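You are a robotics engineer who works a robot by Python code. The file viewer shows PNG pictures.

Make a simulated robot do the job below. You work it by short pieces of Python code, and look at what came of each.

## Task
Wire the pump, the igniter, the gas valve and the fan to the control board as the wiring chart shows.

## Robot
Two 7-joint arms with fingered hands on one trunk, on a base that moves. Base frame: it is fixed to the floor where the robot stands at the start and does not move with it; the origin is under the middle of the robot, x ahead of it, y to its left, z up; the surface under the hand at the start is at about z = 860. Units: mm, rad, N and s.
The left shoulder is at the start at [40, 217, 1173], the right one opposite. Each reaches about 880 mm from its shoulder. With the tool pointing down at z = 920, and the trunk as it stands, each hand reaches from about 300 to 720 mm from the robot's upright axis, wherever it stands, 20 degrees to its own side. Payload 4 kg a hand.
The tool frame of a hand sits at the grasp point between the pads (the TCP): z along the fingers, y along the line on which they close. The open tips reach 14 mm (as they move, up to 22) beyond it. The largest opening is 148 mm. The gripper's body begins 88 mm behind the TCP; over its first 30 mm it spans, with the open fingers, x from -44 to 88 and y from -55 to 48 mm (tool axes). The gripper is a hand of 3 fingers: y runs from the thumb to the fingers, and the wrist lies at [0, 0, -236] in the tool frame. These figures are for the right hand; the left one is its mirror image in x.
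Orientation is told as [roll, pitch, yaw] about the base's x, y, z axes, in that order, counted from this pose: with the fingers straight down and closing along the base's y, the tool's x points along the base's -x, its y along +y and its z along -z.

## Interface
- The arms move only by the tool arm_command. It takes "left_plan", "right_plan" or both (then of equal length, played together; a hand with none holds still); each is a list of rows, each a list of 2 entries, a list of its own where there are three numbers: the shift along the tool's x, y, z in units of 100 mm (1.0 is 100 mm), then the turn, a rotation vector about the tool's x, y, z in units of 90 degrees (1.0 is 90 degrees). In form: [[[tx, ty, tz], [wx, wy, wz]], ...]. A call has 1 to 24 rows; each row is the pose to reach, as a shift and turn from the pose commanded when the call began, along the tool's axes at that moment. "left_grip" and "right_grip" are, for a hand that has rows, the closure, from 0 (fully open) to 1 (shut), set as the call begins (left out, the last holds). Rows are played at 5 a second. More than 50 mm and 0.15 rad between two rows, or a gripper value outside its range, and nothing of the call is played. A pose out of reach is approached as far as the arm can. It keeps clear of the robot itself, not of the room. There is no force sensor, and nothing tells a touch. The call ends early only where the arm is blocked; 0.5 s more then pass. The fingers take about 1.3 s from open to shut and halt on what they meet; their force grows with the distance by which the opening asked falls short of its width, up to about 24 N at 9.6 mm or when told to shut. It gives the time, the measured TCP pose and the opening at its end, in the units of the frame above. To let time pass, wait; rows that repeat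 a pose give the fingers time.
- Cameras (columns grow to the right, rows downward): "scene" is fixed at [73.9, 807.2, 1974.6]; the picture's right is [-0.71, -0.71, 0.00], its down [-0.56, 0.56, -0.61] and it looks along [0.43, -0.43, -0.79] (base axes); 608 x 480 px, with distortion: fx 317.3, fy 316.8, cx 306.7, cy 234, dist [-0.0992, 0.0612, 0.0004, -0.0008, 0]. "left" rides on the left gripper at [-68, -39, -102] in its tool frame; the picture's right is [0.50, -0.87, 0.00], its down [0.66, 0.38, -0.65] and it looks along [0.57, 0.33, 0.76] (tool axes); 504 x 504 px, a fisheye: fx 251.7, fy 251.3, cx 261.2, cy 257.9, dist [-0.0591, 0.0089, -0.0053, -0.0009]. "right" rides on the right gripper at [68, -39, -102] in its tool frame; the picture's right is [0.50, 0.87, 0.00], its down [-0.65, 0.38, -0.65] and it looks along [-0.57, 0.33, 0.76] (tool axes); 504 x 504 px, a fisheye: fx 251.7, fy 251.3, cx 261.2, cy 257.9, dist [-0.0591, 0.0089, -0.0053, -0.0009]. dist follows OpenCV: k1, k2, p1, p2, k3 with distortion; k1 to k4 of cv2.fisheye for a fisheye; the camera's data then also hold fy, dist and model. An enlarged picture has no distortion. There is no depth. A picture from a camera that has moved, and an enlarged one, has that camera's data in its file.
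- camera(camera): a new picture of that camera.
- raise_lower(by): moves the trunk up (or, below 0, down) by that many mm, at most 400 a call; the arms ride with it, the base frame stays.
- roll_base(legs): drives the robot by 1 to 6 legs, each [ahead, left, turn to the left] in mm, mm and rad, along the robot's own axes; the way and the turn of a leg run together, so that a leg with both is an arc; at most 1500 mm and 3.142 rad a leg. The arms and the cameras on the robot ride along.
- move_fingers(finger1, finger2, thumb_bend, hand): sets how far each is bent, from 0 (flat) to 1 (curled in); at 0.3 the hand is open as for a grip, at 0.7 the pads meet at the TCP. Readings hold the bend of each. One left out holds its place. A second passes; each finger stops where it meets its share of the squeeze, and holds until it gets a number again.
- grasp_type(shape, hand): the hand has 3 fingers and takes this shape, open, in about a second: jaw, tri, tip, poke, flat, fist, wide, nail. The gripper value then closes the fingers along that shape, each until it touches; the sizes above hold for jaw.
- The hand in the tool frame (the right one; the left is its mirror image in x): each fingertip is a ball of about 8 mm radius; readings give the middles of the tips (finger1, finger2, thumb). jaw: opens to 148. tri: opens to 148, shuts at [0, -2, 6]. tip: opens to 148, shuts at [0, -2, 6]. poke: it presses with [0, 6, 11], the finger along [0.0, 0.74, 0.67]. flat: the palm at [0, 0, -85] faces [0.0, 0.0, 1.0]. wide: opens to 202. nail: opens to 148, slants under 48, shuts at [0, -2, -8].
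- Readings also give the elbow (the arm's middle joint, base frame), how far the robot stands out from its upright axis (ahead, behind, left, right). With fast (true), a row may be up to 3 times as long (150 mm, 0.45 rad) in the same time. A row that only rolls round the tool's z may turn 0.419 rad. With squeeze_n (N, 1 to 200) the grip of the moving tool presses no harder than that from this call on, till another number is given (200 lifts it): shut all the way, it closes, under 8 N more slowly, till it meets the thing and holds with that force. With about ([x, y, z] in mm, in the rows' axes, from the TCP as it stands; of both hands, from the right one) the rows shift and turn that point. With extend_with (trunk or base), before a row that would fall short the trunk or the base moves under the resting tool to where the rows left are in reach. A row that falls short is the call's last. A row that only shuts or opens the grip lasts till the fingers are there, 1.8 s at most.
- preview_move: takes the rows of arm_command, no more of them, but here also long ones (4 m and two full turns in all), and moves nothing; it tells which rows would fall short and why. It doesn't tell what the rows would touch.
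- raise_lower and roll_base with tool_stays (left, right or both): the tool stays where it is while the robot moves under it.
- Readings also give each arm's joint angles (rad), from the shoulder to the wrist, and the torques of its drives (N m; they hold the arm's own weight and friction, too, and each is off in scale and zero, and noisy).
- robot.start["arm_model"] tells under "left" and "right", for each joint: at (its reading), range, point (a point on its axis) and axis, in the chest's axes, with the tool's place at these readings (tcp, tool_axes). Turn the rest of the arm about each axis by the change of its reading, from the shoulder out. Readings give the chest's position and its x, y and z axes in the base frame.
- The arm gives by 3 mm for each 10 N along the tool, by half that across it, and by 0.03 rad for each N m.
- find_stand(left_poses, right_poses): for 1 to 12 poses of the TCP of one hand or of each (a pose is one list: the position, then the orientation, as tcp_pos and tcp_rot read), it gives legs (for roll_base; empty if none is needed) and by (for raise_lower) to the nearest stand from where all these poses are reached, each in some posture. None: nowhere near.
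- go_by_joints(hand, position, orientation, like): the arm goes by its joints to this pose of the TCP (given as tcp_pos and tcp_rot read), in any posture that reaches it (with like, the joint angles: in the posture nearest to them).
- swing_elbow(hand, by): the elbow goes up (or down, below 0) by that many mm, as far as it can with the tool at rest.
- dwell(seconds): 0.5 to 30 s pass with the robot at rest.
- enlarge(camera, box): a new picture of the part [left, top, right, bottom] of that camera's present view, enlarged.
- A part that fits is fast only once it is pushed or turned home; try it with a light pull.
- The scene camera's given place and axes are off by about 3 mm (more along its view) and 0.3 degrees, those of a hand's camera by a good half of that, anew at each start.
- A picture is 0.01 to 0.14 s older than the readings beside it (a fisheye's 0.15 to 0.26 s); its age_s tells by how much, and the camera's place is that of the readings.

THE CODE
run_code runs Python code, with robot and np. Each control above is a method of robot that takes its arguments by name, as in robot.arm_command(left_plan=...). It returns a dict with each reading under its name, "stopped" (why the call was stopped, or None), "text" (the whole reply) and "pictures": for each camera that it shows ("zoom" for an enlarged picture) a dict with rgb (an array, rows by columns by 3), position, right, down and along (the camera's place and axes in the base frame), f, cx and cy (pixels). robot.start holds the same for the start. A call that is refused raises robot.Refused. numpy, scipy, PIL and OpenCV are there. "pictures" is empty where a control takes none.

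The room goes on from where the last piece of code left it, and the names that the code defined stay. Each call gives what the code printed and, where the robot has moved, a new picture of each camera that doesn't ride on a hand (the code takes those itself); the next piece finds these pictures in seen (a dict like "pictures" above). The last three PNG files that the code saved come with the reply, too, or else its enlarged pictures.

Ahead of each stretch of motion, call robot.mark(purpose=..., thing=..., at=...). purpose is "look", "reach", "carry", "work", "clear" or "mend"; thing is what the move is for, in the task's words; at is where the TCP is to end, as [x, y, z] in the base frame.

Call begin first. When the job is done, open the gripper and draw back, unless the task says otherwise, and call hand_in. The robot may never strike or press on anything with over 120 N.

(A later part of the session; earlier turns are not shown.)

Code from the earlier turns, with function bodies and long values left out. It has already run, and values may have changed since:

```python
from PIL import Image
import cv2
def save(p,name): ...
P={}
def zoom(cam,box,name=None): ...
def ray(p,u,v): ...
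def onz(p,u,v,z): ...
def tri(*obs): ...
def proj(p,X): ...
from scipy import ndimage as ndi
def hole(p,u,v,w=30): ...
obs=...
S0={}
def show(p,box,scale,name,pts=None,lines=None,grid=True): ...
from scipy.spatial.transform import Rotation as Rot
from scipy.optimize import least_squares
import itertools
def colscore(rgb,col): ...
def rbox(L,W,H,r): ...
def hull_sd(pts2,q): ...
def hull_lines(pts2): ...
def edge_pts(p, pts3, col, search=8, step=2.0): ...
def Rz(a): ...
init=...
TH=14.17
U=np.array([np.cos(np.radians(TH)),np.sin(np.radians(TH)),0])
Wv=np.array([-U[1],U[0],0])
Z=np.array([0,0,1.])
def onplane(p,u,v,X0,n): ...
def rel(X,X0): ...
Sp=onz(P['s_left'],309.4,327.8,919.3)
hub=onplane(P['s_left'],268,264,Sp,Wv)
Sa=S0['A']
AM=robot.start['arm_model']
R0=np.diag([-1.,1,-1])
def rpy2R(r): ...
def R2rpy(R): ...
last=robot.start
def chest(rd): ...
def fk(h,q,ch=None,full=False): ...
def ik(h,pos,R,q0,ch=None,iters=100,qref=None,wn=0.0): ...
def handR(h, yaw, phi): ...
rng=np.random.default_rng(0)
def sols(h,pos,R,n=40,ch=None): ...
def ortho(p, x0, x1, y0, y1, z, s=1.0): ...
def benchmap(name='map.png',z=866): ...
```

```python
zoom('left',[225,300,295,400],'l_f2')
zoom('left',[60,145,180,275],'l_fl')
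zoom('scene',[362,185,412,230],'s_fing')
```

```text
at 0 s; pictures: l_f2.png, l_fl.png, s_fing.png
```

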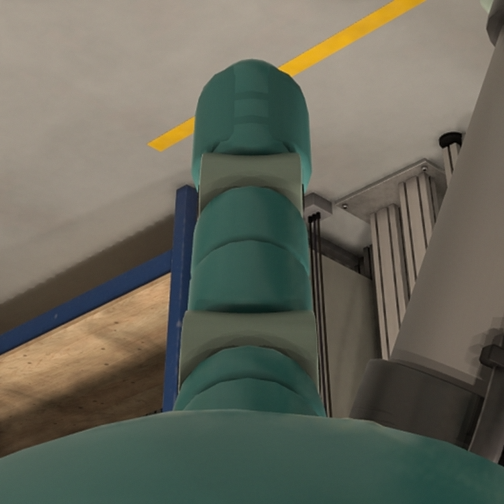

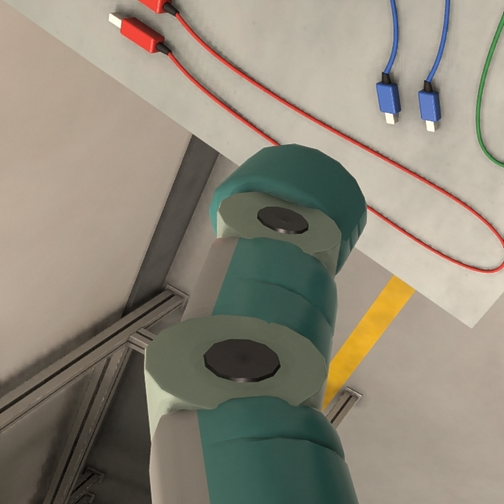

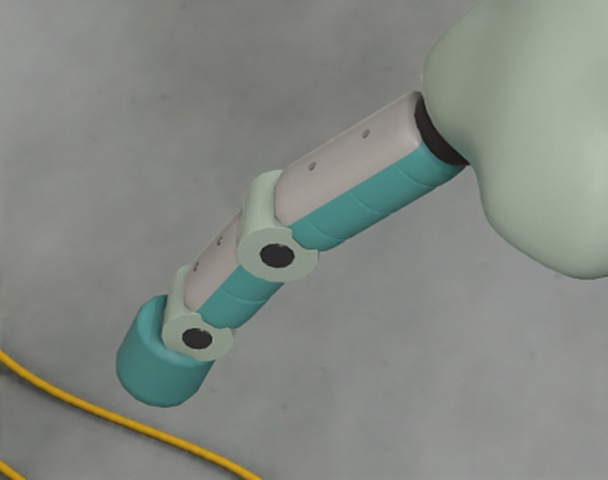

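```python
PHI=35.
S0['FAN']=np.array([797.5,-155.5,919.2])
PL={'y1':([617,-27,872],8.2),'y2':([611.5,12,872],8.2),'g1':([435.5,197.5,872],-62.8),'g2':([400.3,179.3,872],-62.7),'b1':([355,577,872],139.3),'b2':([329.5,547,872],139.5),'r1':([520,698,872],19.7),'r2':([507,735.5,872],19.8)}
def tcp_for(h,c,yaw,phi=PHI,back=4.,up=4.3,side=11.7):
    R=handR(h,yaw,phi); a=Rz(yaw)[:,0]
    return np.array(c,float)-back*a+up*Z+side*R[:,1]-6*R[:,2],R
def family(h,pos,R,q0,n=40,step=0.12):
    q,e,er=ik(h,pos,R,q0); out=[]
    if e>1: return [('fail',q,e,er)]
    out=[q]
    for sg in (1,-1):
        qq=q.copy(); prev=None
        for i in range(n):
            p,Rt,pts,axs=fk(h,qq,None,True); J=np.vstack([np.cross(axs,p-pts).T/300,axs.T]); nv=np.linalg.svd(J)[2][-1]
            if prev is None: nv=nv*np.sign(nv[2])*sg
            elif nv@prev<0: nv=-nv
            prev=nv; qq2,e,er=ik(h,pos,R,qq+step*nv)
            if e>0.5 or np.linalg.norm(qq2-qq)<0.02: break
            qq=qq2; out.append(qq) if sg>0 else out.insert(0,qq)
    return out
qn=np.array([1.4,0.8,-1.5,1.57,1.2,-1.4,-0.4])
for nm,(c,yaw) in list(PL.items())+[(k,(S0[k]-13*U,TH)) for k in ['A','IGN','F','GAS','D','PUMP']]:
    if nm in('y1','g2','b2','r2'): continue
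    pos,R=tcp_for('left',c,yaw); print(nm)
    F=family('left',pos,R,qn,n=12,step=0.3)
    for q in F[::3]:
        if isinstance(q,tuple): print(q)
        else: print('   ',q,fk('left',q,None,True)[2][3])
```

```text
y2
    [ 1.95 -0.17 -2.55  1.56  1.5  -0.86  0.74] [ 379.37  139.12 1284.49]
    [ 1.72  0.06 -2.13  1.56  1.43 -1.33  0.69] [ 403.1   213.07 1212.24]
    [ 1.33  0.17 -1.55  1.56  1.31 -1.85  0.57] [ 393.56  247.9  1088.11]
    [ 0.94  0.04 -0.97  1.56  1.05 -2.23  0.32] [345.12 207.56 973.12]
    [ 0.7  -0.22 -0.52  1.56  0.59 -2.25 -0.15] [286.25 121.66 920.87]
g1
    [ 2.    0.99 -2.55  2.21  1.37 -0.39 -1.3 ] [ 245.19  511.53 1241.13]
    [ 1.61  1.15 -2.    2.21  1.54 -0.74 -1.38] [ 214.21  538.01 1168.48]
    [ 1.09  1.17 -1.34  2.21  1.62 -1.05 -1.38] [ 192.29  540.96 1100.85]
    [ 0.61  1.04 -0.71  2.21  1.71 -1.42 -1.34] [ 173.97  520.57 1020.74]
    [ 0.36  0.72 -0.22  2.21  1.88 -2.   -1.22] [165.81 450.89 922.62]
    [ 0.34  0.4   0.06  2.21  2.18 -2.65 -0.94] [177.5  359.96 866.64]
b1
    [ 1.95  1.03 -2.55  1.46  2.2  -1.84  1.77] [ 237.15  520.15 1225.03]
    [ 1.61  1.15 -1.97  1.46  2.18 -2.23  1.96] [ 212.07  539.17 1169.06]
    [ 1.19  1.17 -1.34  1.46  2.26 -2.63  2.2 ] [ 198.8   540.95 1116.43]
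r1
    [ 2.    1.31 -2.55  1.25  1.82 -0.56 -1.12] [ 149.78  564.81 1196.89]
    [ 1.58  1.38 -1.94  1.25  1.69 -0.74 -1.07] [ 134.1   570.04 1163.78]
    [ 1.04  1.39 -1.24  1.25  1.61 -0.89 -1.05] [ 125.52  570.14 1134.01]
    [ 0.56  1.29 -0.53  1.25  1.51 -1.1  -1.06] [ 121.09  563.54 1090.42]
    [ 0.41  1.    0.12  1.25  1.3  -1.51 -1.13] [ 142.97  525.88 1007.7 ]
    [ 0.61  0.64  0.64  1.25  0.94 -1.89 -1.38] [221.24 449.03 957.48]
A
    [ 2.02  0.65 -2.55  1.61  1.38 -0.77  0.1 ] [ 320.94  423.64 1281.85]
    [ 1.67  0.85 -1.9   1.61  1.37 -1.21 -0.01] [ 301.8   470.86 1190.93]
    [ 1.24  0.84 -1.22  1.61  1.32 -1.59 -0.1 ] [ 291.88  470.34 1098.49]
    [ 0.89  0.63 -0.56  1.61  1.2  -1.97 -0.26] [ 291.59  418.59 1002.31]
    [ 0.77  0.24  0.01  1.61  0.9  -2.23 -0.6 ] [307.26 304.7  940.75]
    [ 0.85 -0.09  0.44  1.61  0.42 -2.15 -1.1 ] [330.14 194.81 952.82]
IGN
    [ 2.05  0.95 -2.55  1.55  1.46 -0.7  -0.32] [ 251.12  503.18 1256.92]
    [ 1.67  1.1  -1.89  1.55  1.42 -1.06 -0.38] [ 229.76  528.91 1183.83]
    [ 1.2   1.09 -1.19  1.55  1.38 -1.35 -0.44] [ 222.16  528.03 1114.75]
    [ 0.82  0.91 -0.51  1.55  1.3  -1.71 -0.53] [ 228.67  495.74 1031.94]
    [ 0.71  0.52  0.09  1.55  1.09 -2.1  -0.76] [266.78 401.56 954.87]
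    [ 0.84  0.16  0.56  1.55  0.66 -2.2  -1.2 ] [322.75 289.45 954.22]
F
    [ 1.94  0.1  -2.55  1.3   1.72 -0.81  0.22] [ 388.63  234.6  1281.03]
    [ 1.76  0.26 -2.12  1.3   1.55 -1.18  0.25] [ 394.6   286.83 1225.26]
    [ 1.42  0.34 -1.47  1.3   1.34 -1.64  0.18] [ 389.57  309.36 1123.7 ]
    [ 1.1   0.2  -0.83  1.3   1.04 -1.99 -0.01] [ 370.76  266.7  1027.33]
    [ 0.93 -0.08 -0.28  1.3   0.58 -2.08 -0.39] [346.59 178.06 978.92]
    [ 0.91 -0.37  0.19  1.3   0.06 -1.9  -0.83] [328.19  89.95 988.21]
GAS
    [ 1.74 -0.27 -2.55  0.67  2.18 -0.99 -0.08] [ 385.45  103.04 1208.25]
    [ 1.64 -0.17 -2.1   0.67  1.78 -1.21  0.02] [ 394.02  127.29 1182.65]
    [ 1.44 -0.13 -1.45  0.67  1.28 -1.5   0.  ] [ 394.12  137.95 1131.57]
    [ 1.26 -0.22 -0.81  0.67  0.74 -1.68 -0.15] [ 380.05  115.94 1086.39]
    [ 1.17 -0.38 -0.2   0.67  0.16 -1.66 -0.41] [ 359.98   74.97 1068.78]
D
    [ 1.98  0.32 -2.55  1.49  1.53 -0.79  0.26] [ 372.01  313.77 1290.87]
    [ 1.79  0.49 -2.13  1.49  1.45 -1.15  0.22] [ 368.98  365.04 1229.43]
    [ 1.41  0.56 -1.47  1.49  1.34 -1.6   0.14] [ 359.65  386.29 1124.91]
    [ 1.05  0.42 -0.81  1.49  1.16 -1.99 -0.03] [ 346.51  344.7  1022.02]
    [ 0.86  0.1  -0.24  1.49  0.78 -2.18 -0.39] [333.69 244.89 958.38]
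    [ 0.85 -0.22  0.2   1.49  0.29 -2.06 -0.87] [327.44 141.89 960.92]
PUMP
    [ 2.05  1.16 -2.55  1.24  1.94 -0.63 -1.13] [ 194.78  543.74 1226.33]
    [ 1.66  1.26 -1.89  1.24  1.73 -0.89 -1.03] [ 177.75  555.39 1177.13]
    [ 1.18  1.26 -1.18  1.24  1.61 -1.12 -1.01] [ 172.35  554.9  1131.25]
    [ 0.79  1.12 -0.47  1.24  1.46 -1.41 -1.02] [ 179.77  538.52 1070.91]
    [ 0.7   0.79  0.17  1.24  1.19 -1.83 -1.14] [ 224.41  480.38 1000.4 ]
    [ 0.89  0.47  0.69  1.24  0.74 -2.05 -1.46] [299.45 397.76 991.16]
at 0 s; pictures: none, as the robot has not moved
```

```python
robot.mark(purpose='reach',thing='yellow lead plug',at=[605,0,878])
last=robot.move_fingers(finger1=0.69,finger2=0.69,thumb_bend=0.56,hand='left')
print(last['text'])
zoom('scene',[375,165,455,245],'s_hand2')
L0=robot.camera(camera='left')['pictures']['left']; save(L0,'b.png')
```

```text
time_s: 2.2
left_tcp_pos: [233.6, 302.0, 1395.3]
left_tcp_rot: [-0.001, 0.002, -0.001]
left_opening: 24.2
left_shape: fingers
left_bend: [0.69, 0.69, 0.56]
left_fingertips: [[-9.2, 5.0, 6.3], [9.7, 4.5, 6.2], [0.0, -34.4, 6.4]]
left_joint angles: [0.169, 2.566, 0.543, 1.559, -1.583, 2.709, -2.236]
left_joint torques: [3.33, 6.45, 2.87, -5.08, -0.05, 0.13, -0.18]
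left_elbow: [11.9, 402.9, 1489.1]
right_tcp_pos: [376.5, 75.9, 1307.6]
right_tcp_rot: [-0.001, 0.001, 0.001]
right_opening: 147.9
right_shape: jaw
right_bend: [0.3, 0.3, 0.3]
right_fingertips: [[70.6, 41.1, 5.5], [-71.5, 40.4, 5.9], [-0.3, -82.0, 6.3]]
right_joint angles: [2.405, -0.04, -1.559, 1.136, -1.676, 2.379, 1.983]
right_joint torques: [12.54, 5.52, 4.95, -4.08, 0.05, 0.01, 0.04]
right_elbow: [284.0, -170.9, 1444.9]
trunk travel left (down, up): [-344.0, 162.0]
robot x, y, heading: [3.6, -3.2, -0.001]
stands out: [459.0, 276.0, 484.0, 276.0]
chest position: [1.9, 1.6, 1173.0]
chest axes: [[1.0, 0.0, -0.0027], [0.0, 1.0, -0.0015], [0.0027, 0.0015, 1.0]]
at 2 s; pictures: scene, s_hand2.png, b.png
```

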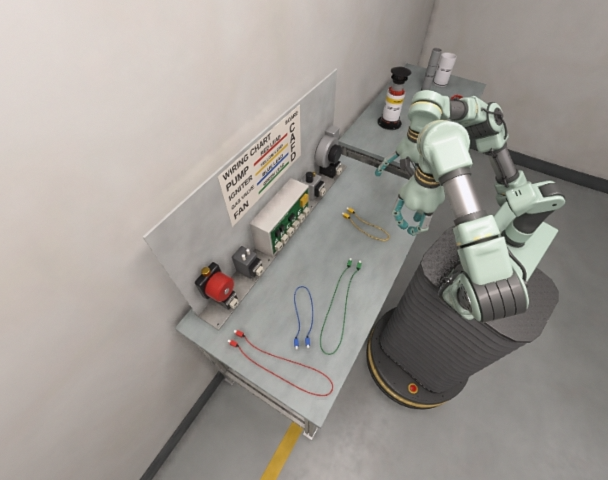

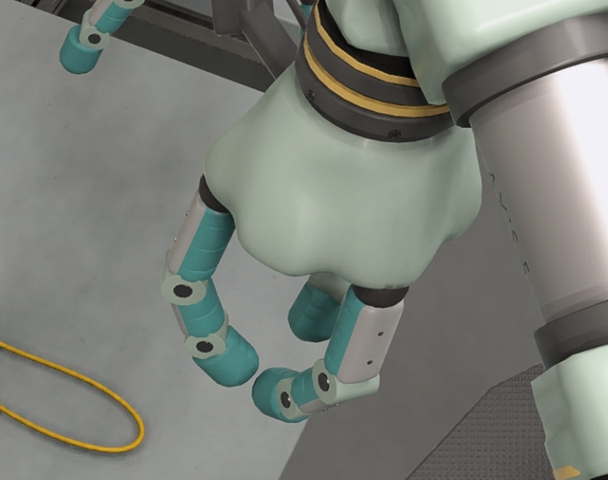

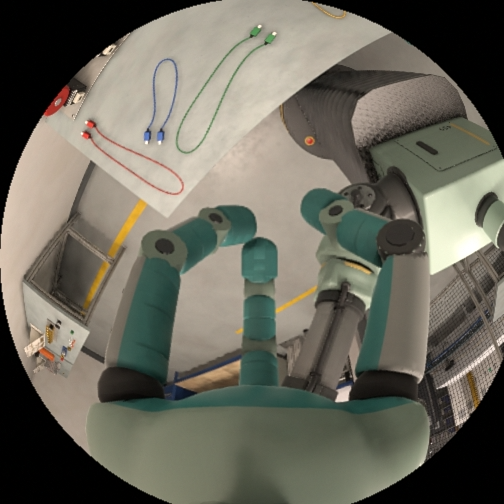

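```python
def toolT(rd,h): return np.array(rd[h+'_tcp_pos']),rpy2R(rd[h+'_tcp_rot'])
t,R=toolT(last,'left')
print('cam in tool',R.T@(L0['position']-t),R.T@L0['right'],R.T@L0['down'],R.T@L0['along'])
def infinger(p,u,v,dirv,off):
    dirv=np.array(dirv,float); n=np.array([-dirv[1],dirv[0],0]); 
    o,d=ray(p,u,v); o=R.T@(o-t); d=R.T@d
    if o@n<0: n=-n
    X=o+d*(off-o@n)/(d@n); return np.array([X@dirv,X[2]])
f1=[-0.866,0.5,0]; f2=[0.866,0.5,0]; thb=[0,-1,0]
for u,v in [(164,246),(216,217)]: print('f1',infinger(L0,u,v,f1,9))
for u,v in [(401,236),(336,211)]: print('th',infinger(L0,u,v,thb,9))
for u,v in [(182,291),(205,347),(218,195)]: print('f1 scene',infinger(P['s_hand2'],u,v,f1,9))
zoom('left',[130,170,330,320],'l_f3')
p=P['l_f3']
tips=np.array(last['left_fingertips'])@R.T+t
ls=[]
for c in tips:
    S=rng.normal(size=(400,3)); S/=np.linalg.norm(S,axis=1)[:,None]; ls+=hull_lines(proj(p,c+8*S))
show(p,(0,0,504,504),2,'a.png',lines=ls)
p=P['s_hand2']; ls=[]
for c in tips:
    ls+=hull_lines(proj(p,c+8*S))
show(p,(140,160,420,440),3,'b.png',lines=ls)
```

```text
cam in tool [ -65.83  -38.24 -102.19] [ 0.5  -0.87 -0.  ] [ 0.66  0.38 -0.65] [0.57 0.32 0.76]
f1 [ 41.42 -41.07]
f1 [ 26.77 -11.98]
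th [ 56.69 -45.2 ]
th [ 40.22 -17.55]
f1 scene [ 41.25 -39.7 ]
f1 scene [ 25.82 -10.57]
f1 scene [ 39.98 -92.82]
at 2 s; pictures: l_f3.png, a.png, b.png
```

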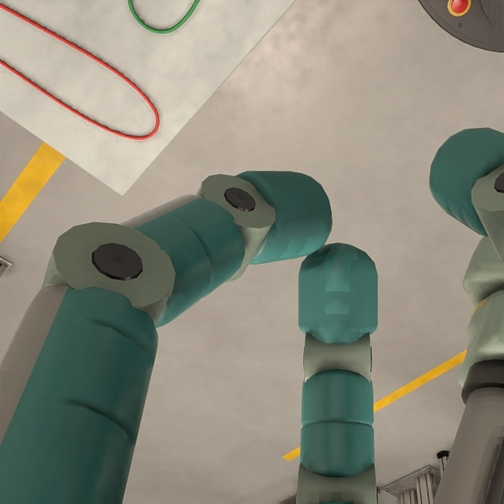

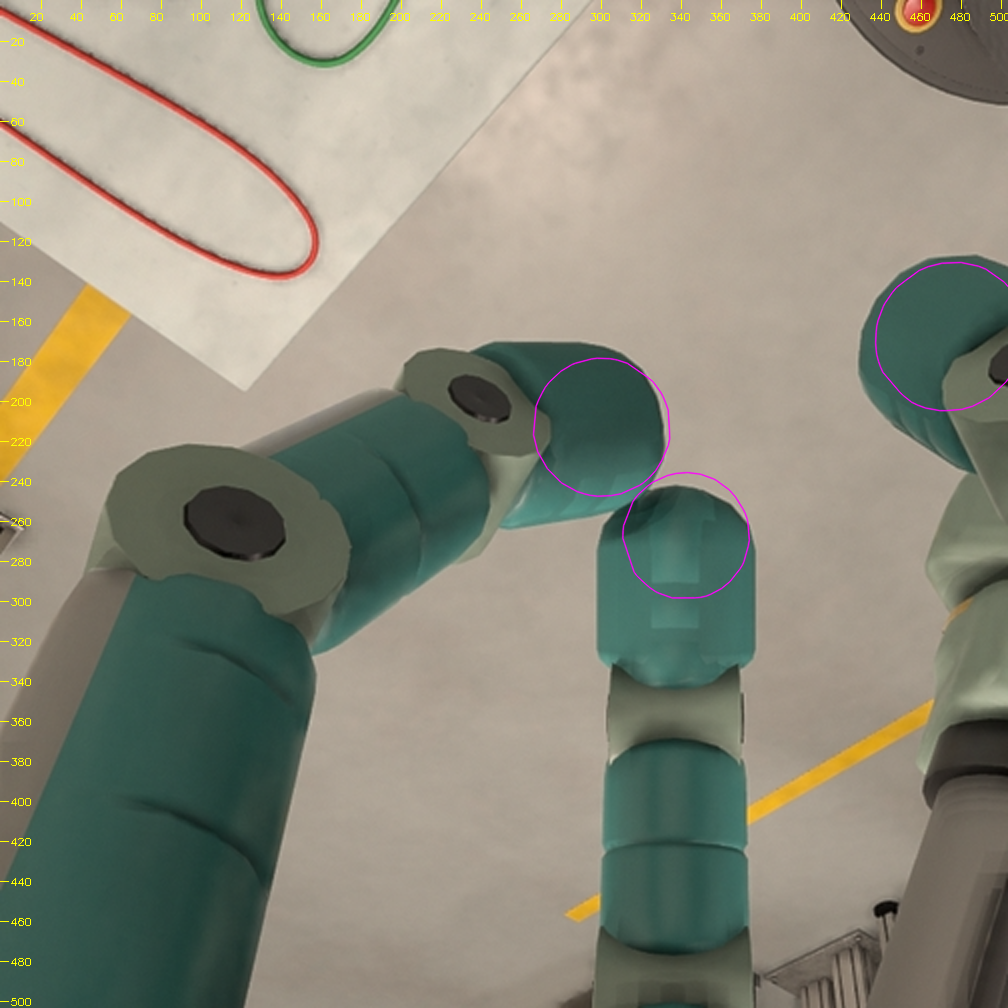

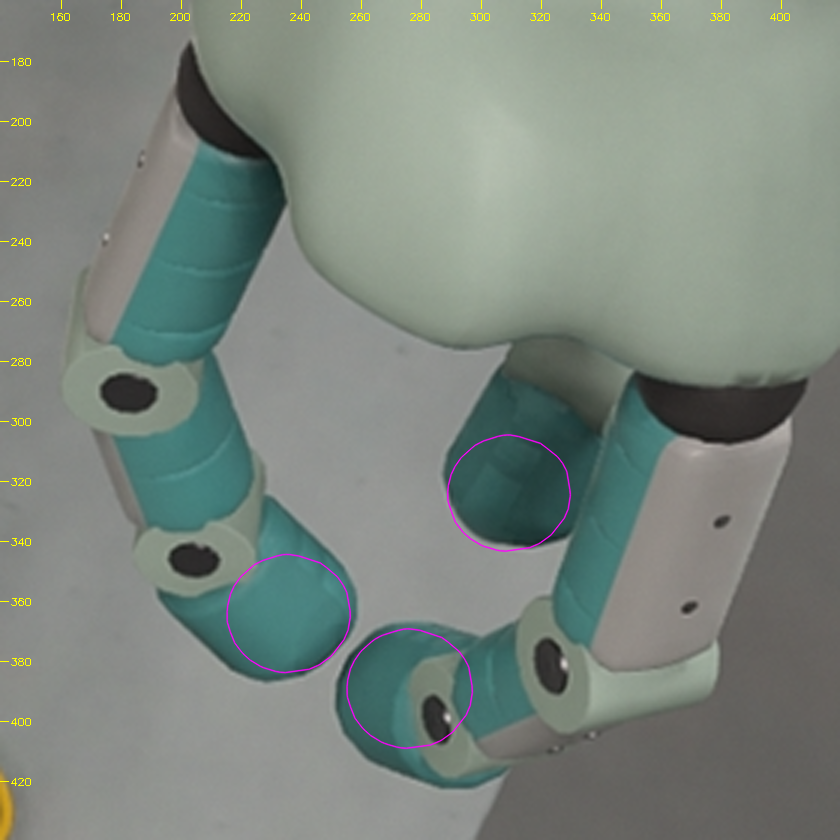

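```python
PHI=30.
def tcp_for(h,c,yaw,phi=30.,back=4.,up=4.3,side=11.7):
    R=handR(h,yaw,phi); a=Rz(yaw)[:,0]
    return np.array(c,float)-back*a+up*Z+side*R[:,1]-6*R[:,2],R
def caps(h,q):
    p,R,pts,ax=fk(h,q,None,True)
    cam=p+R@np.array([-68 if h=='left' else 68,-39,-110])
    return [(pts[1],pts[3],65),(pts[3],pts[5],55),(pts[5],p-100*R[:,2],58),(p-100*R[:,2],p-30*R[:,2],(50 if h=='left' else 90)),(cam,cam,30)]
def segd(a,b,c,d):
    s=np.linspace(0,1,15)[:,None]; A=a+(b-a)*s; B=c+(d-c)*s
    return np.linalg.norm(A[:,None]-B[None],axis=2).min()
def clear(ql,qr): return min(segd(a,b,c,d)-r1-r2 for a,b,r1 in caps('left',ql) for c,d,r2 in caps('right',qr))
q0=np.array(last['left_joint angles']); qr=np.array(last['right_joint angles'])
for tgt in [(500,330,1010),(520,260,1000),(560,120,980)]:
    R=handR('left',10,30)
    q1,e,er=ik('left',np.array(tgt,float),R,qn,qref=qn,wn=0.1); print(tgt,q1,e,er)
    for s in np.linspace(0,1,11):
        q=q0+(q1-q0)*s; p,Rt,pts,ax=fk('left',q,None,True)
        a=np.array(last['left_tcp_pos']); d=np.array(tgt)-a; k=np.clip((p-a)@d/(d@d),0,1)
        print('  ',round(s,1),p,Rt[:,2],pts[3],round(np.linalg.norm(p-a-k*d)),round(clear(q,qr)))
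```

```text
(500, 330, 1010) [ 1.68  1.13 -1.57  2.18  1.72 -1.75  0.2 ] 0.005818816802437854 1.5390127891906755e-05
   0.0 [ 227.43  300.07 1397.25] [ 0.  0. -1.] [  11.07  402.1  1488.48] 7 105
   0.1 [ 248.82  341.38 1375.24] [ 0.19 -0.21 -0.96] [ -23.    449.44 1449.75] 38 164
   0.2 [ 285.92  353.73 1366.84] [ 0.4  -0.49 -0.78] [ -44.1   491.22 1401.56] 55 171
   0.3 [ 329.73  360.39 1384.24] [ 0.58 -0.69 -0.43] [ -49.96  526.11 1348.32] 91 174
   0.4 [ 376.65  385.92 1412.12] [ 0.7  -0.71 -0.02] [ -39.87  553.08 1295.04] 150 195
   0.5 [ 431.65  431.01 1416.38] [ 0.8  -0.54  0.27] [ -14.7   571.42 1246.71] 214 236
   0.6 [ 496.75  467.19 1371.62] [ 0.9  -0.29  0.31] [  23.12  580.81 1207.78] 255 244
   0.7 [ 556.31  462.32 1280.45] [ 0.99 -0.13  0.09] [  69.97  581.28 1181.72] 246 244
   0.8 [ 581.76  414.26 1169.12] [ 0.96 -0.09 -0.28] [ 121.39  573.23 1170.63] 181 231
   0.9 [ 557.43  356.92 1070.24] [ 0.76 -0.07 -0.64] [ 172.67  557.31 1175.18] 86 175
   1.0 [ 500.  330. 1010.] [ 0.49  0.09 -0.87] [ 219.25  534.42 1194.57] 0 120
(520, 260, 1000) [ 1.72  0.93 -1.66  2.15  1.69 -1.76  0.4 ] 0.006328166691408088 1.9466610587575797e-05
   0.0 [ 227.43  300.07 1397.25] [ 0.  0. -1.] [  11.07  402.1  1488.48] 7 105
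   0.1 [ 250.05  346.77 1372.55] [ 0.19 -0.23 -0.95] [ -22.36  455.47 1444.69] 47 169
   0.2 [ 289.93  362.08 1360.27] [ 0.4  -0.52 -0.76] [ -40.22  501.37 1390.16] 70 179
   0.3 [ 338.28  369.16 1373.09] [ 0.57 -0.72 -0.39] [ -39.9   538.02 1330.69] 103 182
   0.4 [ 392.17  390.77 1394.69] [ 0.68 -0.74  0.02] [ -20.95  564.07 1272.7 ] 160 200
   0.5 [ 456.84  423.42 1391.55] [ 0.77 -0.56  0.29] [  14.85  578.7  1222.42] 222 233
   0.6 [ 531.21  436.37 1341.82] [ 0.89 -0.35  0.3 ] [  63.77  581.68 1185.1 ] 259 244
   0.7 [ 593.57  403.03 1251.13] [ 0.97 -0.24  0.06] [ 120.6   573.29 1164.35] 244 238
   0.8 [ 612.86  334.09 1144.67] [ 0.92 -0.22 -0.31] [ 179.42  554.36 1161.85] 174 189
   0.9 [ 579.55  273.91 1052.14] [ 0.73 -0.15 -0.67] [ 234.28  526.08 1177.22] 80 125
   1.0 [ 520.01  260.   1000.  ] [ 0.49  0.09 -0.87] [ 279.92  489.89 1208.25] 0 69
(560, 120, 980) [ 1.72  0.5  -1.74  1.93  1.68 -1.75  0.62] 0.006284929982441909 2.2375741803406104e-05
   0.0 [ 227.43  300.07 1397.25] [ 0.  0. -1.] [  11.07  402.1  1488.48] 7 105
   0.1 [ 254.53  355.93 1371.01] [ 0.2  -0.28 -0.94] [ -18.95  467.05 1434.78] 61 177
   0.2 [ 301.77  378.53 1355.7 ] [ 0.41 -0.59 -0.7 ] [ -28.54  519.83 1367.83] 101 194
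   0.3 [ 360.88  391.11 1363.18] [ 0.56 -0.78 -0.29] [ -14.68  557.5  1296.35] 143 203
   0.4 [ 430.42  411.01 1373.79] [ 0.65 -0.75  0.13] [  22.06  578.06 1229.7 ] 205 223
   0.5 [ 514.95  424.17 1355.86] [ 0.75 -0.56  0.36] [  77.63  580.62 1176.37] 268 244
   0.6 [ 605.24  395.02 1295.79] [ 0.87 -0.4   0.31] [ 145.2   565.47 1142.66] 298 244
   0.7 [ 668.19  308.64 1204.99] [ 0.93 -0.36  0.02] [ 216.3   533.97 1131.8 ] 266 208
   0.8 [ 671.83  198.99 1105.58] [ 0.85 -0.38 -0.37] [ 282.19  488.35 1143.6 ] 178 132
   0.9 [ 621.62  125.85 1021.53] [ 0.65 -0.26 -0.71] [ 335.19  431.48 1174.77] 75 63
   1.0 [560.01 120.   980.  ] [ 0.49  0.09 -0.87] [ 369.66  366.55 1219.62] 0 26
at 2 s; pictures: none, as the robot has not moved
```

```python
a0=np.array(last['left_tcp_pos']); out=[]
qref=np.array([1.3,0.9,-1.3,1.8,1.4,-1.5,0.])
for tgt in [(480,300,1010),(520,330,1050),(540,380,1100),(560,300,1080),(450,380,1050),(420,300,1000)]:
  for phi in (30,45):
    for yaw in (10,-15):
      for q3 in (-1.3,-0.6):
        R=handR('left',yaw,phi); qq=qref.copy(); qq[2]=q3; qq[0]=1.3+(-1.3-q3)*0.7
        q1,e,er=ik('left',np.array(tgt,float),R,qq)
        d=np.array(tgt)-a0; dev=0; Ln=0; pp=a0; cl=999
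        for s in np.linspace(0,1,15):
            q=q0+(q1-q0)*s; p,Rt=fk('left',q); k=np.clip((p-a0)@d/(d@d),0,1); dev=max(dev,np.linalg.norm(p-a0-k*d)); Ln+=np.linalg.norm(p-pp); pp=p
        out.append((round(dev),round(Ln+np.linalg.norm(pp-[580,10,930])),tgt,phi,yaw,q1,round(e,1),fk('left',q1,None,True)[2][3]))
for o in sorted(out,key=lambda o:o[0])[:16]: print(o)
```

```text
(187, 1000, (420, 300, 1000), 45, -15, array([ 1.23,  1.47, -1.24,  2.49,  1.27, -1.29, -0.23]), np.float64(31.1), array([ 103.7 ,  576.66, 1160.99]))
(195, 1004, (480, 300, 1010), 45, -15, array([ 1.28,  1.33, -1.22,  2.37,  1.36, -1.31, -0.32]), np.float64(0.0), array([ 150.44,  564.47, 1150.84]))
(200, 1050, (420, 300, 1000), 45, -15, array([ 0.59,  1.39, -0.52,  2.49,  1.37, -1.43, -0.27]), np.float64(29.4), array([ 104.65,  572.91, 1121.67]))
(202, 1128, (450, 380, 1050), 45, -15, array([ 0.55,  1.61, -0.42,  2.3 ,  1.61, -1.12, -0.7 ]), np.float64(0.0), array([  60.36,  581.66, 1191.06]))
(204, 1098, (450, 380, 1050), 45, 10, array([ 1.45,  1.42, -1.25,  2.46,  1.51, -1.72,  0.17]), np.float64(0.0), array([ 121.94,  573.11, 1173.09]))
(207, 1109, (450, 380, 1050), 45, -15, array([ 1.32,  1.59, -1.16,  2.3 ,  1.62, -1.16, -0.7 ]), np.float64(0.0), array([  61.98,  581.91, 1180.39]))
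(214, 1034, (480, 300, 1010), 45, 10, array([ 1.41,  1.12, -1.37,  2.46,  1.42, -1.94,  0.52]), np.float64(0.0), array([ 221.69,  532.88, 1151.01]))
(216, 1068, (480, 300, 1010), 45, -15, array([ 0.77,  1.21, -0.59,  2.37,  1.47, -1.57, -0.37]), np.float64(0.0), array([ 156.59,  552.25, 1087.41]))
(219, 1155, (450, 380, 1050), 45, 10, array([ 0.91,  1.34, -0.62,  2.46,  1.59, -1.89,  0.17]), np.float64(0.0), array([ 131.68,  568.23, 1132.14]))
(226, 1094, (420, 300, 1000), 30, -15, array([ 1.42,  1.32, -1.27,  2.43,  1.75, -1.62, -0.23]), np.float64(0.0), array([ 156.4 ,  563.15, 1165.12]))
(228, 1090, (520, 330, 1050), 45, -15, array([ 1.37,  1.31, -1.18,  2.18,  1.55, -1.32, -0.53]), np.float64(0.0), array([ 160.43,  561.63, 1160.94]))
(232, 1088, (520, 330, 1050), 45, 10, array([ 1.49,  1.15, -1.3 ,  2.29,  1.49, -1.83,  0.28]), np.float64(0.0), array([ 215.16,  537.3 , 1166.96]))
(235, 1104, (420, 300, 1000), 30, 10, array([ 1.54,  1.17, -1.39,  2.49,  1.81, -1.99,  0.55]), np.float64(0.3), array([ 209.2 ,  540.58, 1173.22]))
(237, 1094, (480, 300, 1010), 45, 10, array([ 1.01,  1.03, -0.86,  2.46,  1.55, -2.22,  0.49]), np.float64(0.0), array([ 225.41,  517.52, 1080.98]))
(241, 1092, (420, 300, 1000), 45, 10, array([ 1.39,  1.21, -1.39,  2.49,  1.45, -2.05,  0.7 ]), np.float64(63.1), array([ 193.07,  547.75, 1150.63]))
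(244, 1153, (420, 300, 1000), 30, -15, array([ 0.95,  1.23, -0.7 ,  2.43,  1.86, -1.88, -0.17]), np.float64(0.0), array([ 166.48,  553.87, 1110.98]))
at 2 s; pictures: none, as the robot has not moved
```

```python
def brief(rd,h='left'):
    print(rd['stopped'],'t',rd['time_s'],rd[h+'_tcp_pos'],rd[h+'_tcp_rot'],'q',rd[h+'_joint angles'],'elb',rd[h+'_elbow'],'tips',rd[h+'_fingertips'],'tq',rd[h+'_joint torques'],'chest',rd['chest position'])
robot.mark(purpose='reach',thing='yellow lead plug',at=[605,0,878])
for tgt,phi,yaw in [((520,260,1010),32,5),((490,290,1010),40,-5),((480,300,1010),45,-15)]:
    R=handR('left',yaw,phi); q1,e,er=ik('left',np.array(tgt,float),R,qref)
    try:
        last=robot.go_by_joints(hand='left',position=list(map(float,tgt)),orientation=list(map(float,R2rpy(R))),like=list(map(float,q1)))
        print(tgt,q1); brief(last); break
    except robot.Refused as ex: print('refused',ex)
L1=robot.camera(camera='left')['pictures']['left']; save(L1,'a.png')
```

```text
(520, 260, 1010) [ 1.52  0.95 -1.37  2.18  1.71 -1.9   0.31]
None t 9.1 [518.8, 260.4, 1010.7] [0.001, 0.557, -3.055] q [1.545, 0.958, -1.4, 2.201, 1.709, -1.888, 0.333] elb [275.6, 500.5, 1174.2] tips [[-7.6, 5.2, 6.0], [9.7, 4.5, 6.2], [0.0, -34.4, 6.4]] tq [15.26, -0.96, 6.45, -0.34, -0.43, -0.23, -0.08] chest [4.1, 2.5, 1173.7]
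at 9 s; pictures: scene, a.png
```

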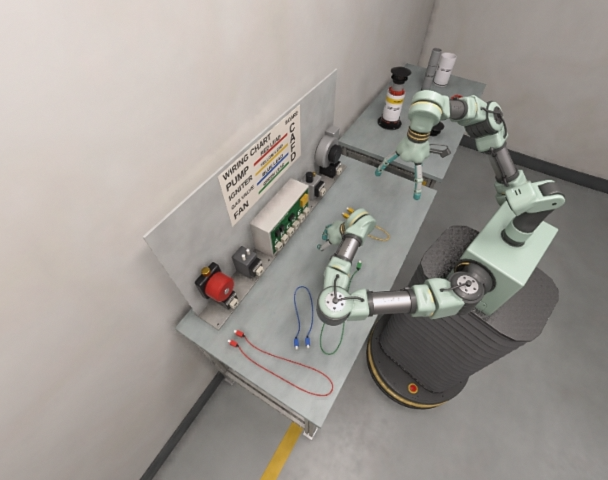

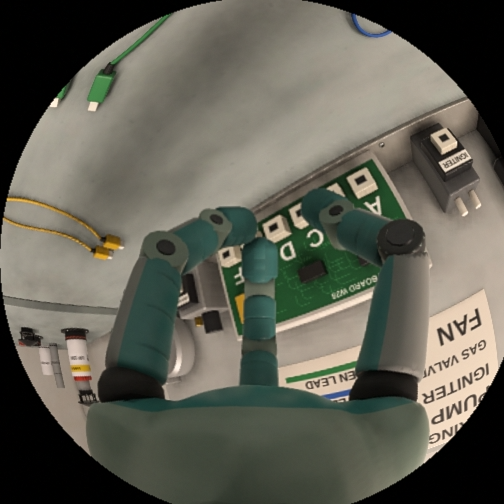

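```python
r=robot.camera(camera='left'); print(r.keys()); L1b=r['pictures']['left']
t,R=toolT(last,'left')
for p in (L1,L1b): print('cam in tool',R.T@(p['position']-t),R.T@p['right']*100,R.T@p['down']*100,R.T@p['along']*100,p['age_s'])
print(np.abs(L1['rgb'].astype(int)-L1b['rgb']).mean())
def zoomat(cam,X,half,name=None,base=None):
    base=base or robot.camera(camera=cam)['pictures'][cam]
    u,v=proj(base,X).mean(0); H,W=base['rgb'].shape[:2]
    hw=half*W/H
    u=np.clip(u,hw,W-hw); v=np.clip(v,half,H-half)
    return zoom(cam,[int(round(u-hw)),int(round(v-half)),int(round(u+hw)),int(round(v+half))],name)
zoomat('left',S0['A'],42,'l1_A'); zoomat('left',S0['IGN'],42,'l1_IGN'); zoomat('left',PL['g1'][0],42,'l1_g');zoomat('left',S0['D'],42,'l1_D'); zoomat('left',PL['y2'][0],42,'l1_y'); zoomat('left',S0['A'],42,'l1_A')
```

```text
dict_keys(['stopped', 'text', 'taken', 'pictures'])
cam in tool [ -67.28  -38.78 -102.84] [ 49.98 -86.61   0.08] [ 65.58  37.77 -65.36] [56.59 32.72 75.68] 0.221
cam in tool [ -67.28  -38.78 -102.84] [ 49.98 -86.61   0.08] [ 65.58  37.77 -65.36] [56.59 32.72 75.68] 0.221
4.987790795330478
at 9 s; pictures: l1_D.png, l1_y.png, l1_A.png
```

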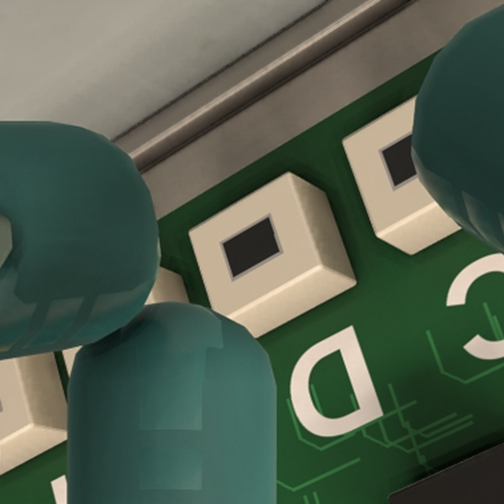

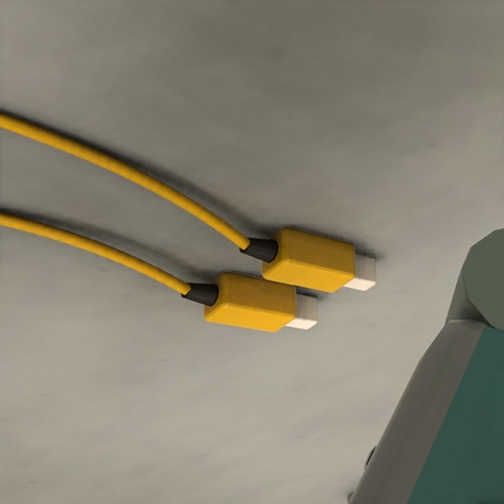

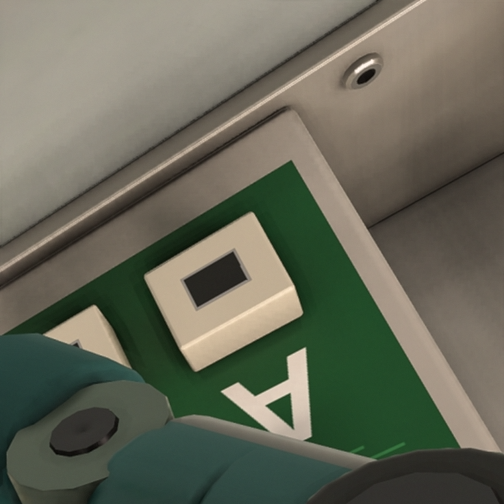

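```python
show(P['l1_y'],(170,210,400,350),4,'a.png')
show(P['l1_g'],(100,100,400,400),3,'b.png')
p=P['l1_A']
for u,v in [(185,279),(234,252),(246,277),(197,305),(145,274),(252,212),(292,286),(187,346)]:
    print(rel(onplane(p,u,v,S0['A'],U),S0['A']))
show(p,(130,200,320,380),5,'c.png')
```

```text
[-0.   -4.33 -6.79]
[ 0.    8.53 -6.44]
[-0.    8.23  1.63]
[ 0.   -4.62  1.72]
[ -0.   -12.33 -14.3 ]
[ -0.    16.34 -13.96]
[-0.   16.08 10.2 ]
[ -0.   -11.06  10.81]
at 9 s; pictures: a.png, b.png, c.png
```

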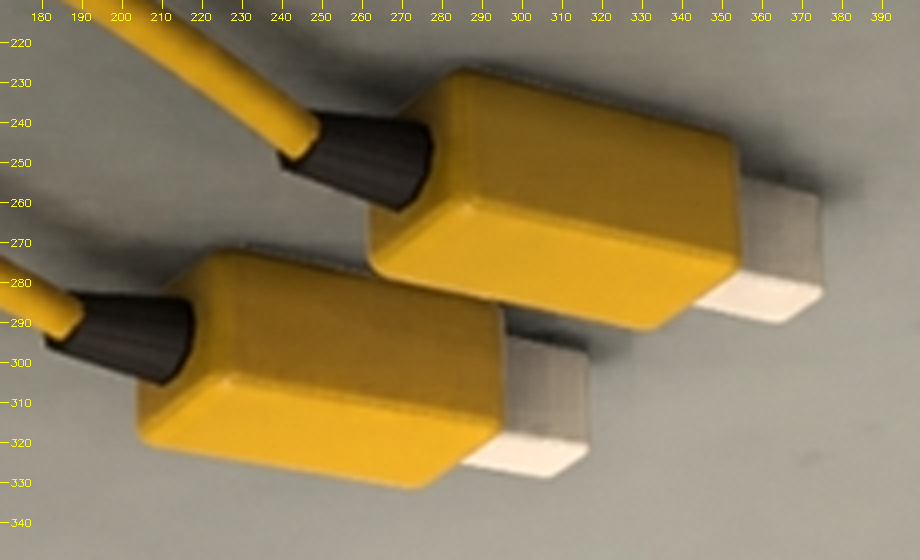

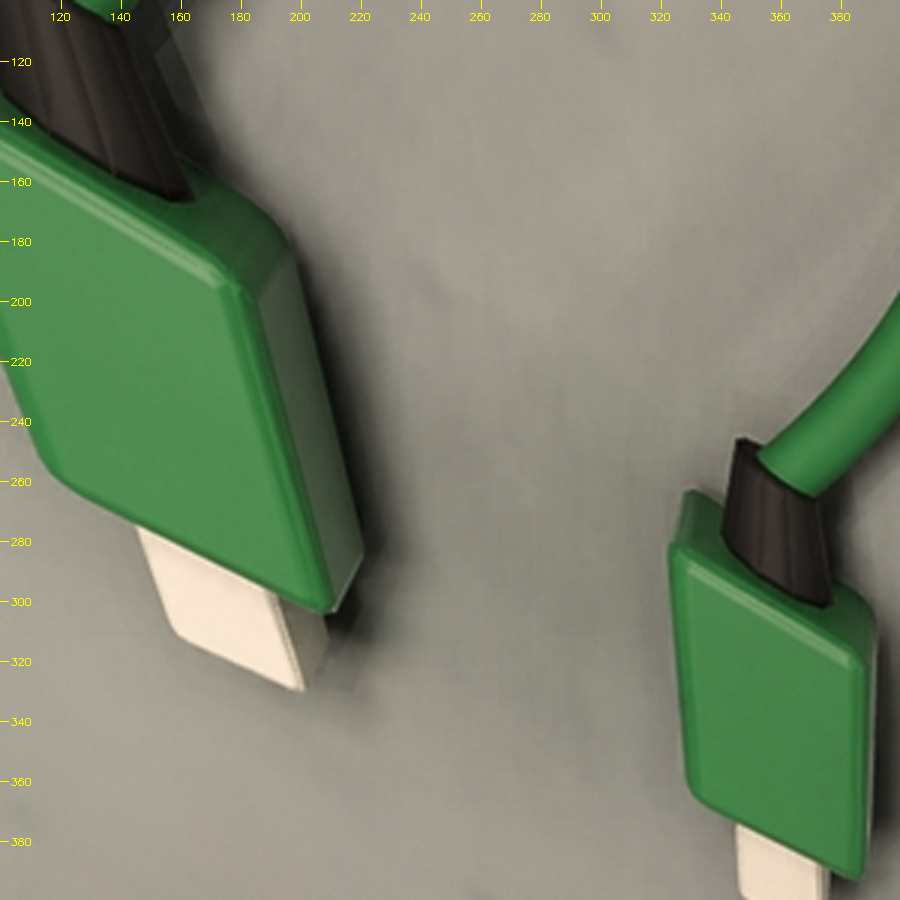

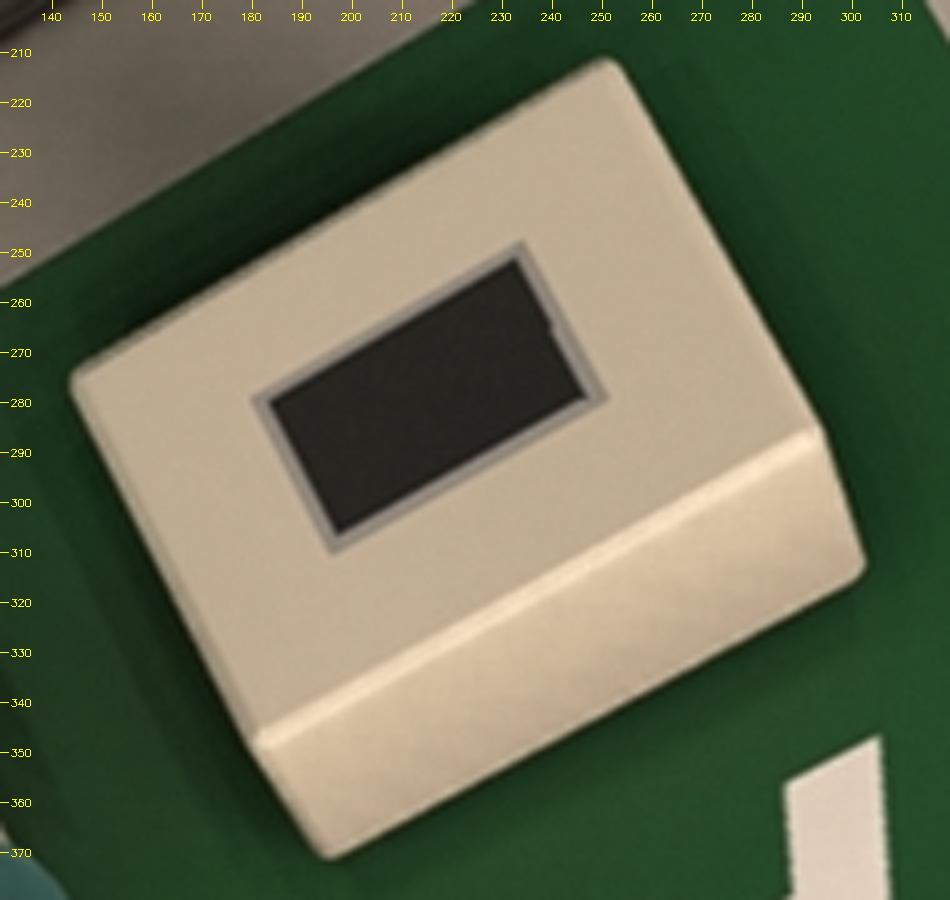

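```python
def fitbody(p,col,c0,yaw0,dims=(25.6,15.9,16.2,2.0),freez=False,its=(12,8,4,3)):
    x=np.r_[c0,yaw0].astype(float); B=rbox(*dims)
    for s_ in its:
        E=edge_pts(p,B@Rz(x[3]).T+x[:3],col,search=s_)
        def res(z):
            zz=z[2] if freez else c0[2]
            return hull_sd(proj(p,B@Rz(z[3]).T+[z[0],z[1],zz]),E)
        s=least_squares(res,x,loss='cauchy',f_scale=0.7); x=s.x
        if not freez: x[2]=c0[2]
    return x,np.median(abs(s.fun)),len(E)
p=P['l1_y']
c0=onz(p,310,260,872); x,e,n=fitbody(p,'yellow',c0,8.2); print(x,e,n)
Rp=Rz(x[3])
# points on the near side of the nose (plane l=+4)
for u,v in [(375,258),(375,282.5),(355,252.5),(355,277)]:
    X=onplane(p,u,v,x[:3]+4*Rp[:,1],Rp[:,1]); print(Rp.T@(X-x[:3]))
X=onplane(p,365,290,x[:3]+6*Z,Z); print('far top',Rp.T@(X-x[:3]))
p=P['s_blu']; c=np.array([356.63,575.72,873.2]); Rp=Rz(139.25)
for u,v in [(214,321.5),(235.5,320.5),(215.5,331),(235.5,329.5)]:
    X=onplane(p,u,v,c+23*Rp[:,0],Rp[:,0]); print('blue nose front',Rp.T@(X-c))
def boxl(p,c,R,d):
    V=np.array(list(itertools.product([-.5,.5],repeat=3)))*d; q=proj(p,V@R.T+c)
    return [(q[i],q[j]) for i in range(8) for j in range(i) if bin(i^j).count('1')==1]
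p=P['l1_y'];Rp=Rz(x[3])
show(p,(240,210,400,310),6,'a.png',lines=boxl(p,x[:3],Rp,[25.6,16,16])+boxl(p,x[:3]+17.8*Rp[:,0],Rp,[10,8,12]))
for nm,n_,u,v in [('IGN','l1_IGN',0,0)]:
    pass
save(P['l1_IGN'],'b.png')
```

```text
[612.26  15.45 872.     9.43] 0.24399411601524434 83
[22.22  4.   -5.69]
[21.67  4.    5.4 ]
[14.61  4.   -5.99]
[14.17  4.    4.89]
far top [21.28 -2.08  6.  ]
blue nose front [23.   -3.8   6.69]
blue nose front [23.    4.05  5.96]
blue nose front [23.   -3.57 -4.44]
blue nose front [23.    3.81 -4.46]
at 9 s; pictures: a.png, b.png
```

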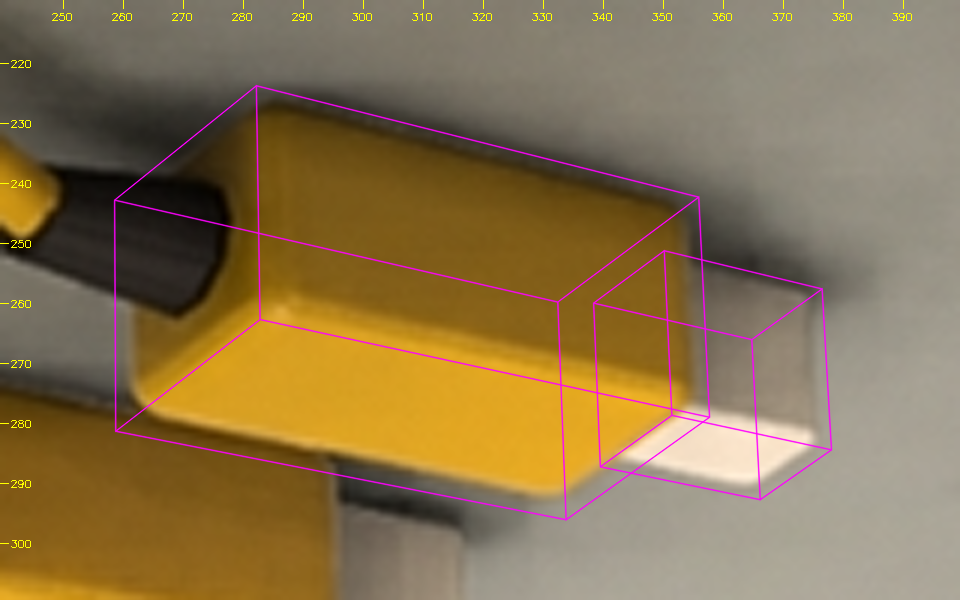

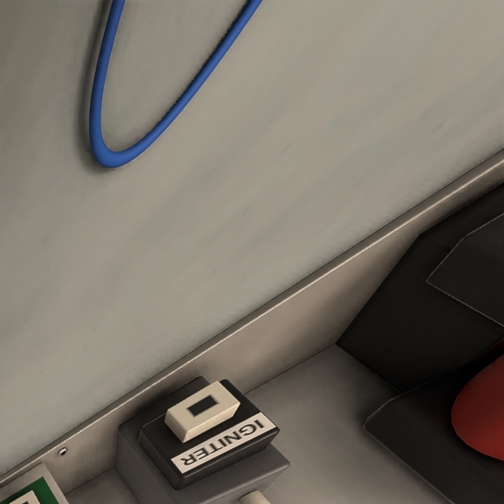

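```python
def quadfit(p,X,w=12.7,h=8.5,search=4,n_it=3,c_img=None,inside_dark=True):
    # fit the image of a socket mouth; returns the four corners and centre in px
    C=np.array([X+a*w/2*Wv+b*h/2*Z for a,b in [(-1,-1),(1,-1),(1,1),(-1,1)]]); q=proj(p,C)
    if c_img is not None: q=q-q.mean(0)+np.array(c_img[:2])
    g=ndi.gaussian_filter(p['rgb'].astype(float).mean(2),0.6)
    for it in range(n_it):
        lines=[]
        for i in range(4):
            a,b=q[i],q[(i+1)%4]; t_=(b-a)/np.linalg.norm(b-a); n=np.array([t_[1],-t_[0]])
            if (a-q.mean(0))@n<0: n=-n
            pts=[]; ts=np.arange(-search,search+.01,0.2)
            for s in np.linspace(0.2,0.8,15):
                xy=a+(b-a)*s+ts[:,None]*n; pr=ndi.map_coordinates(g,[xy[:,1],xy[:,0]],order=1)
                lo=pr.min(); hi=pr.max(); th=lo+0.35*(hi-lo); k0=np.argmin(pr); idx=np.nonzero((pr>th)&(np.arange(len(pr))>k0))[0]
                if len(idx)==0 or hi-lo<25: continue
                k=idx[0]; tt=ts[k-1]+0.2*(th-pr[k-1])/(pr[k]-pr[k-1]); pts.append(a+(b-a)*s+tt*n)
            pts=np.array(pts); off=np.median((pts-a)@n); lines.append((n,n@a+off))
        q=np.array([np.linalg.solve([lines[i-1][0],lines[i][0]],[lines[i-1][1],lines[i][1]]) for i in range(4)])
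    H=lambda v:np.r_[v,1]; c=np.cross(np.cross(H(q[0]),H(q[2])),np.cross(H(q[1]),H(q[3])))
    return q,c[:2]/c[2]
def findhole(p,X,rad=25):
    q=proj(p,X)[0]; g=ndi.gaussian_filter(p['rgb'].astype(float).mean(2),2.0)
    ring=ndi.gaussian_filter(p['rgb'].astype(float).mean(2),12.0)
    u,v=int(q[0]),int(q[1]); sub=(g-ring)[max(v-rad,0):v+rad,max(u-rad,0):u+rad]
    iv,iu=np.unravel_index(np.argmin(sub),sub.shape)
    return hole(p,iu+max(u-rad,0),iv+max(v-rad,0),40)
OBS=[]  # (view, camera kind, picture, point name, u, v, sigma px)
def addhole(view,kind,p,name,c=None):
    X=Wp.get(name,S0.get(name))
    c=c or findhole(p,X)
    q,cc=quadfit(p,X,c_img=c); OBS.append((view,kind,p,name,cc[0],cc[1],0.4)); return q,cc
Wp={}
zoom('scene',[320,160,350,184],'s_FAN'); zoom('scene',[310,178,340,202],'s_GAS'); zoom('scene',[245,260,275,284],'s_IGN'); zoom('scene',[220,290,250,314],'s_PUMP')
for k,o in obs.items():
    for n,u,v in o:
        if n in('s_left','s_GF'): continue
        addhole('S' if n[0]=='s' else 'R0','scene' if n[0]=='s' else 'right',P[n],k,hole(P[n],u,v,25))
for k in ['FAN','GAS','IGN','PUMP']:
    q,c=addhole('S','scene',P['s_'+k],k); print(k,c,proj(P['s_'+k],S0[k]))
addhole('L0','left',P['l_rb'],'PUMP',hole(P['l_rb'],128,129,12))
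print(addhole('L1','left',P['l1_A'],'A',hole(P['l1_A'],215,278,45)))
print(addhole('L1','left',P['l1_D'],'D',hole(P['l1_D'],251,247,45)))
print(addhole('L1','left',P['l1_IGN'],'IGN',hole(P['l1_IGN'],202,406,18)))
COL={'y':'yellow','g':'green','b':'blue','r':'red'}
def addplug(view,kind,p,name,u,v,yaw=None,sig=0.6):
    yaw=PL[name][1] if yaw is None else yaw
    x,e,n=fitbody(p,COL[name[0]],onz(p,u,v,872),yaw); q=proj(p,x[:3])[0]
    OBS.append((view,kind,p,name,q[0],q[1],sig)); print(view,name,x,round(e,2),n)
for k,(col,ob) in init.items():
    for n,u,v,_,_ in ob: addplug({'s':'S','r':'R0','l':'L0'}[n[0]],{'s':'scene','r':'right','l':'left'}[n[0]],P[n],k,u,v+(3 if n[0]=='s' else 0))
for k,u,v in [('r1',227,258),('r2',221,291),('b1',419,342),('b2',453,349)]: addplug('L0','left',P['l_rb'],k,u,v)
addplug('L1','left',P['l1_y'],'y2',310,260); addplug('L1','left',P['l1_y'],'y1',250,302); addplug('L1','left',P['l1_g'],'g2',358,328,sig=1)
```

```text
FAN [384.23 234.11] [[389.62 243.21]]
GAS [286.69 276.74] [[289.66 285.87]]
IGN [323.28 233.68] [[329.08 242.98]]
PUMP [313.41 271.8 ] [[319.83 281.79]]
(array([[183.09, 279.62],
       [232.34, 251.33],
       [246.98, 278.56],
       [196.88, 306.59]]), array([214.51, 279.1 ]))
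(array([[222.19, 243.02],
       [267.9 , 216.75],
       [279.12, 250.77],
       [232.8 , 276.69]]), array([250.28, 246.84]))
(array([[186.82, 407.87],
       [209.38, 394.92],
       [217.16, 402.82],
       [194.06, 415.74]]), array([201.67, 405.4 ]))
S y1 [621.57 -30.01 872.     8.03] 0.11 71
R0 y1 [614.89 -26.57 872.     8.15] 0.22 108
S y2 [616.07   9.45 872.     7.83] 0.09 73
R0 y2 [609.38  12.76 872.     7.97] 0.18 106
S g1 [438.73 194.92 872.   -61.87] 0.35 90
R0 g1 [432.96 196.69 872.   -63.14] 0.38 119
L0 g1 [436.37 200.1  872.   -62.79] 0.4 114
S g2 [403.33 176.71 872.   -62.79] 0.24 90
R0 g2 [397.75 178.49 872.   -62.7 ] 0.33 123
L0 g2 [401.12 181.76 872.   -62.59] 0.38 106
S b1 [356.93 575.47 872.   139.46] 0.11 107
S b2 [331.21 545.16 872.   139.43] 0.2 107
S r1 [521.89 696.49 872.    19.58] 0.06 104
S r2 [508.73 733.92 872.    19.63] 0.06 107
L0 r1 [517.94 702.01 872.    19.67] 0.06 50
L0 r2 [504.62 739.43 872.    19.33] 0.12 47
L0 b1 [353.35 580.73 872.   139.51] 0.07 41
L0 b2 [327.62 550.43 872.   139.22] 0.15 39
L1 y2 [612.26  15.45 872.     9.43] 0.24 83
L1 y1 [617.51 -22.9  872.     8.44] 0.24 80
L1 g2 [436.21 197.73 872.   -63.07] 0.49 145
at 9 s; pictures: s_GAS.png, s_IGN.png, s_PUMP.png
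```

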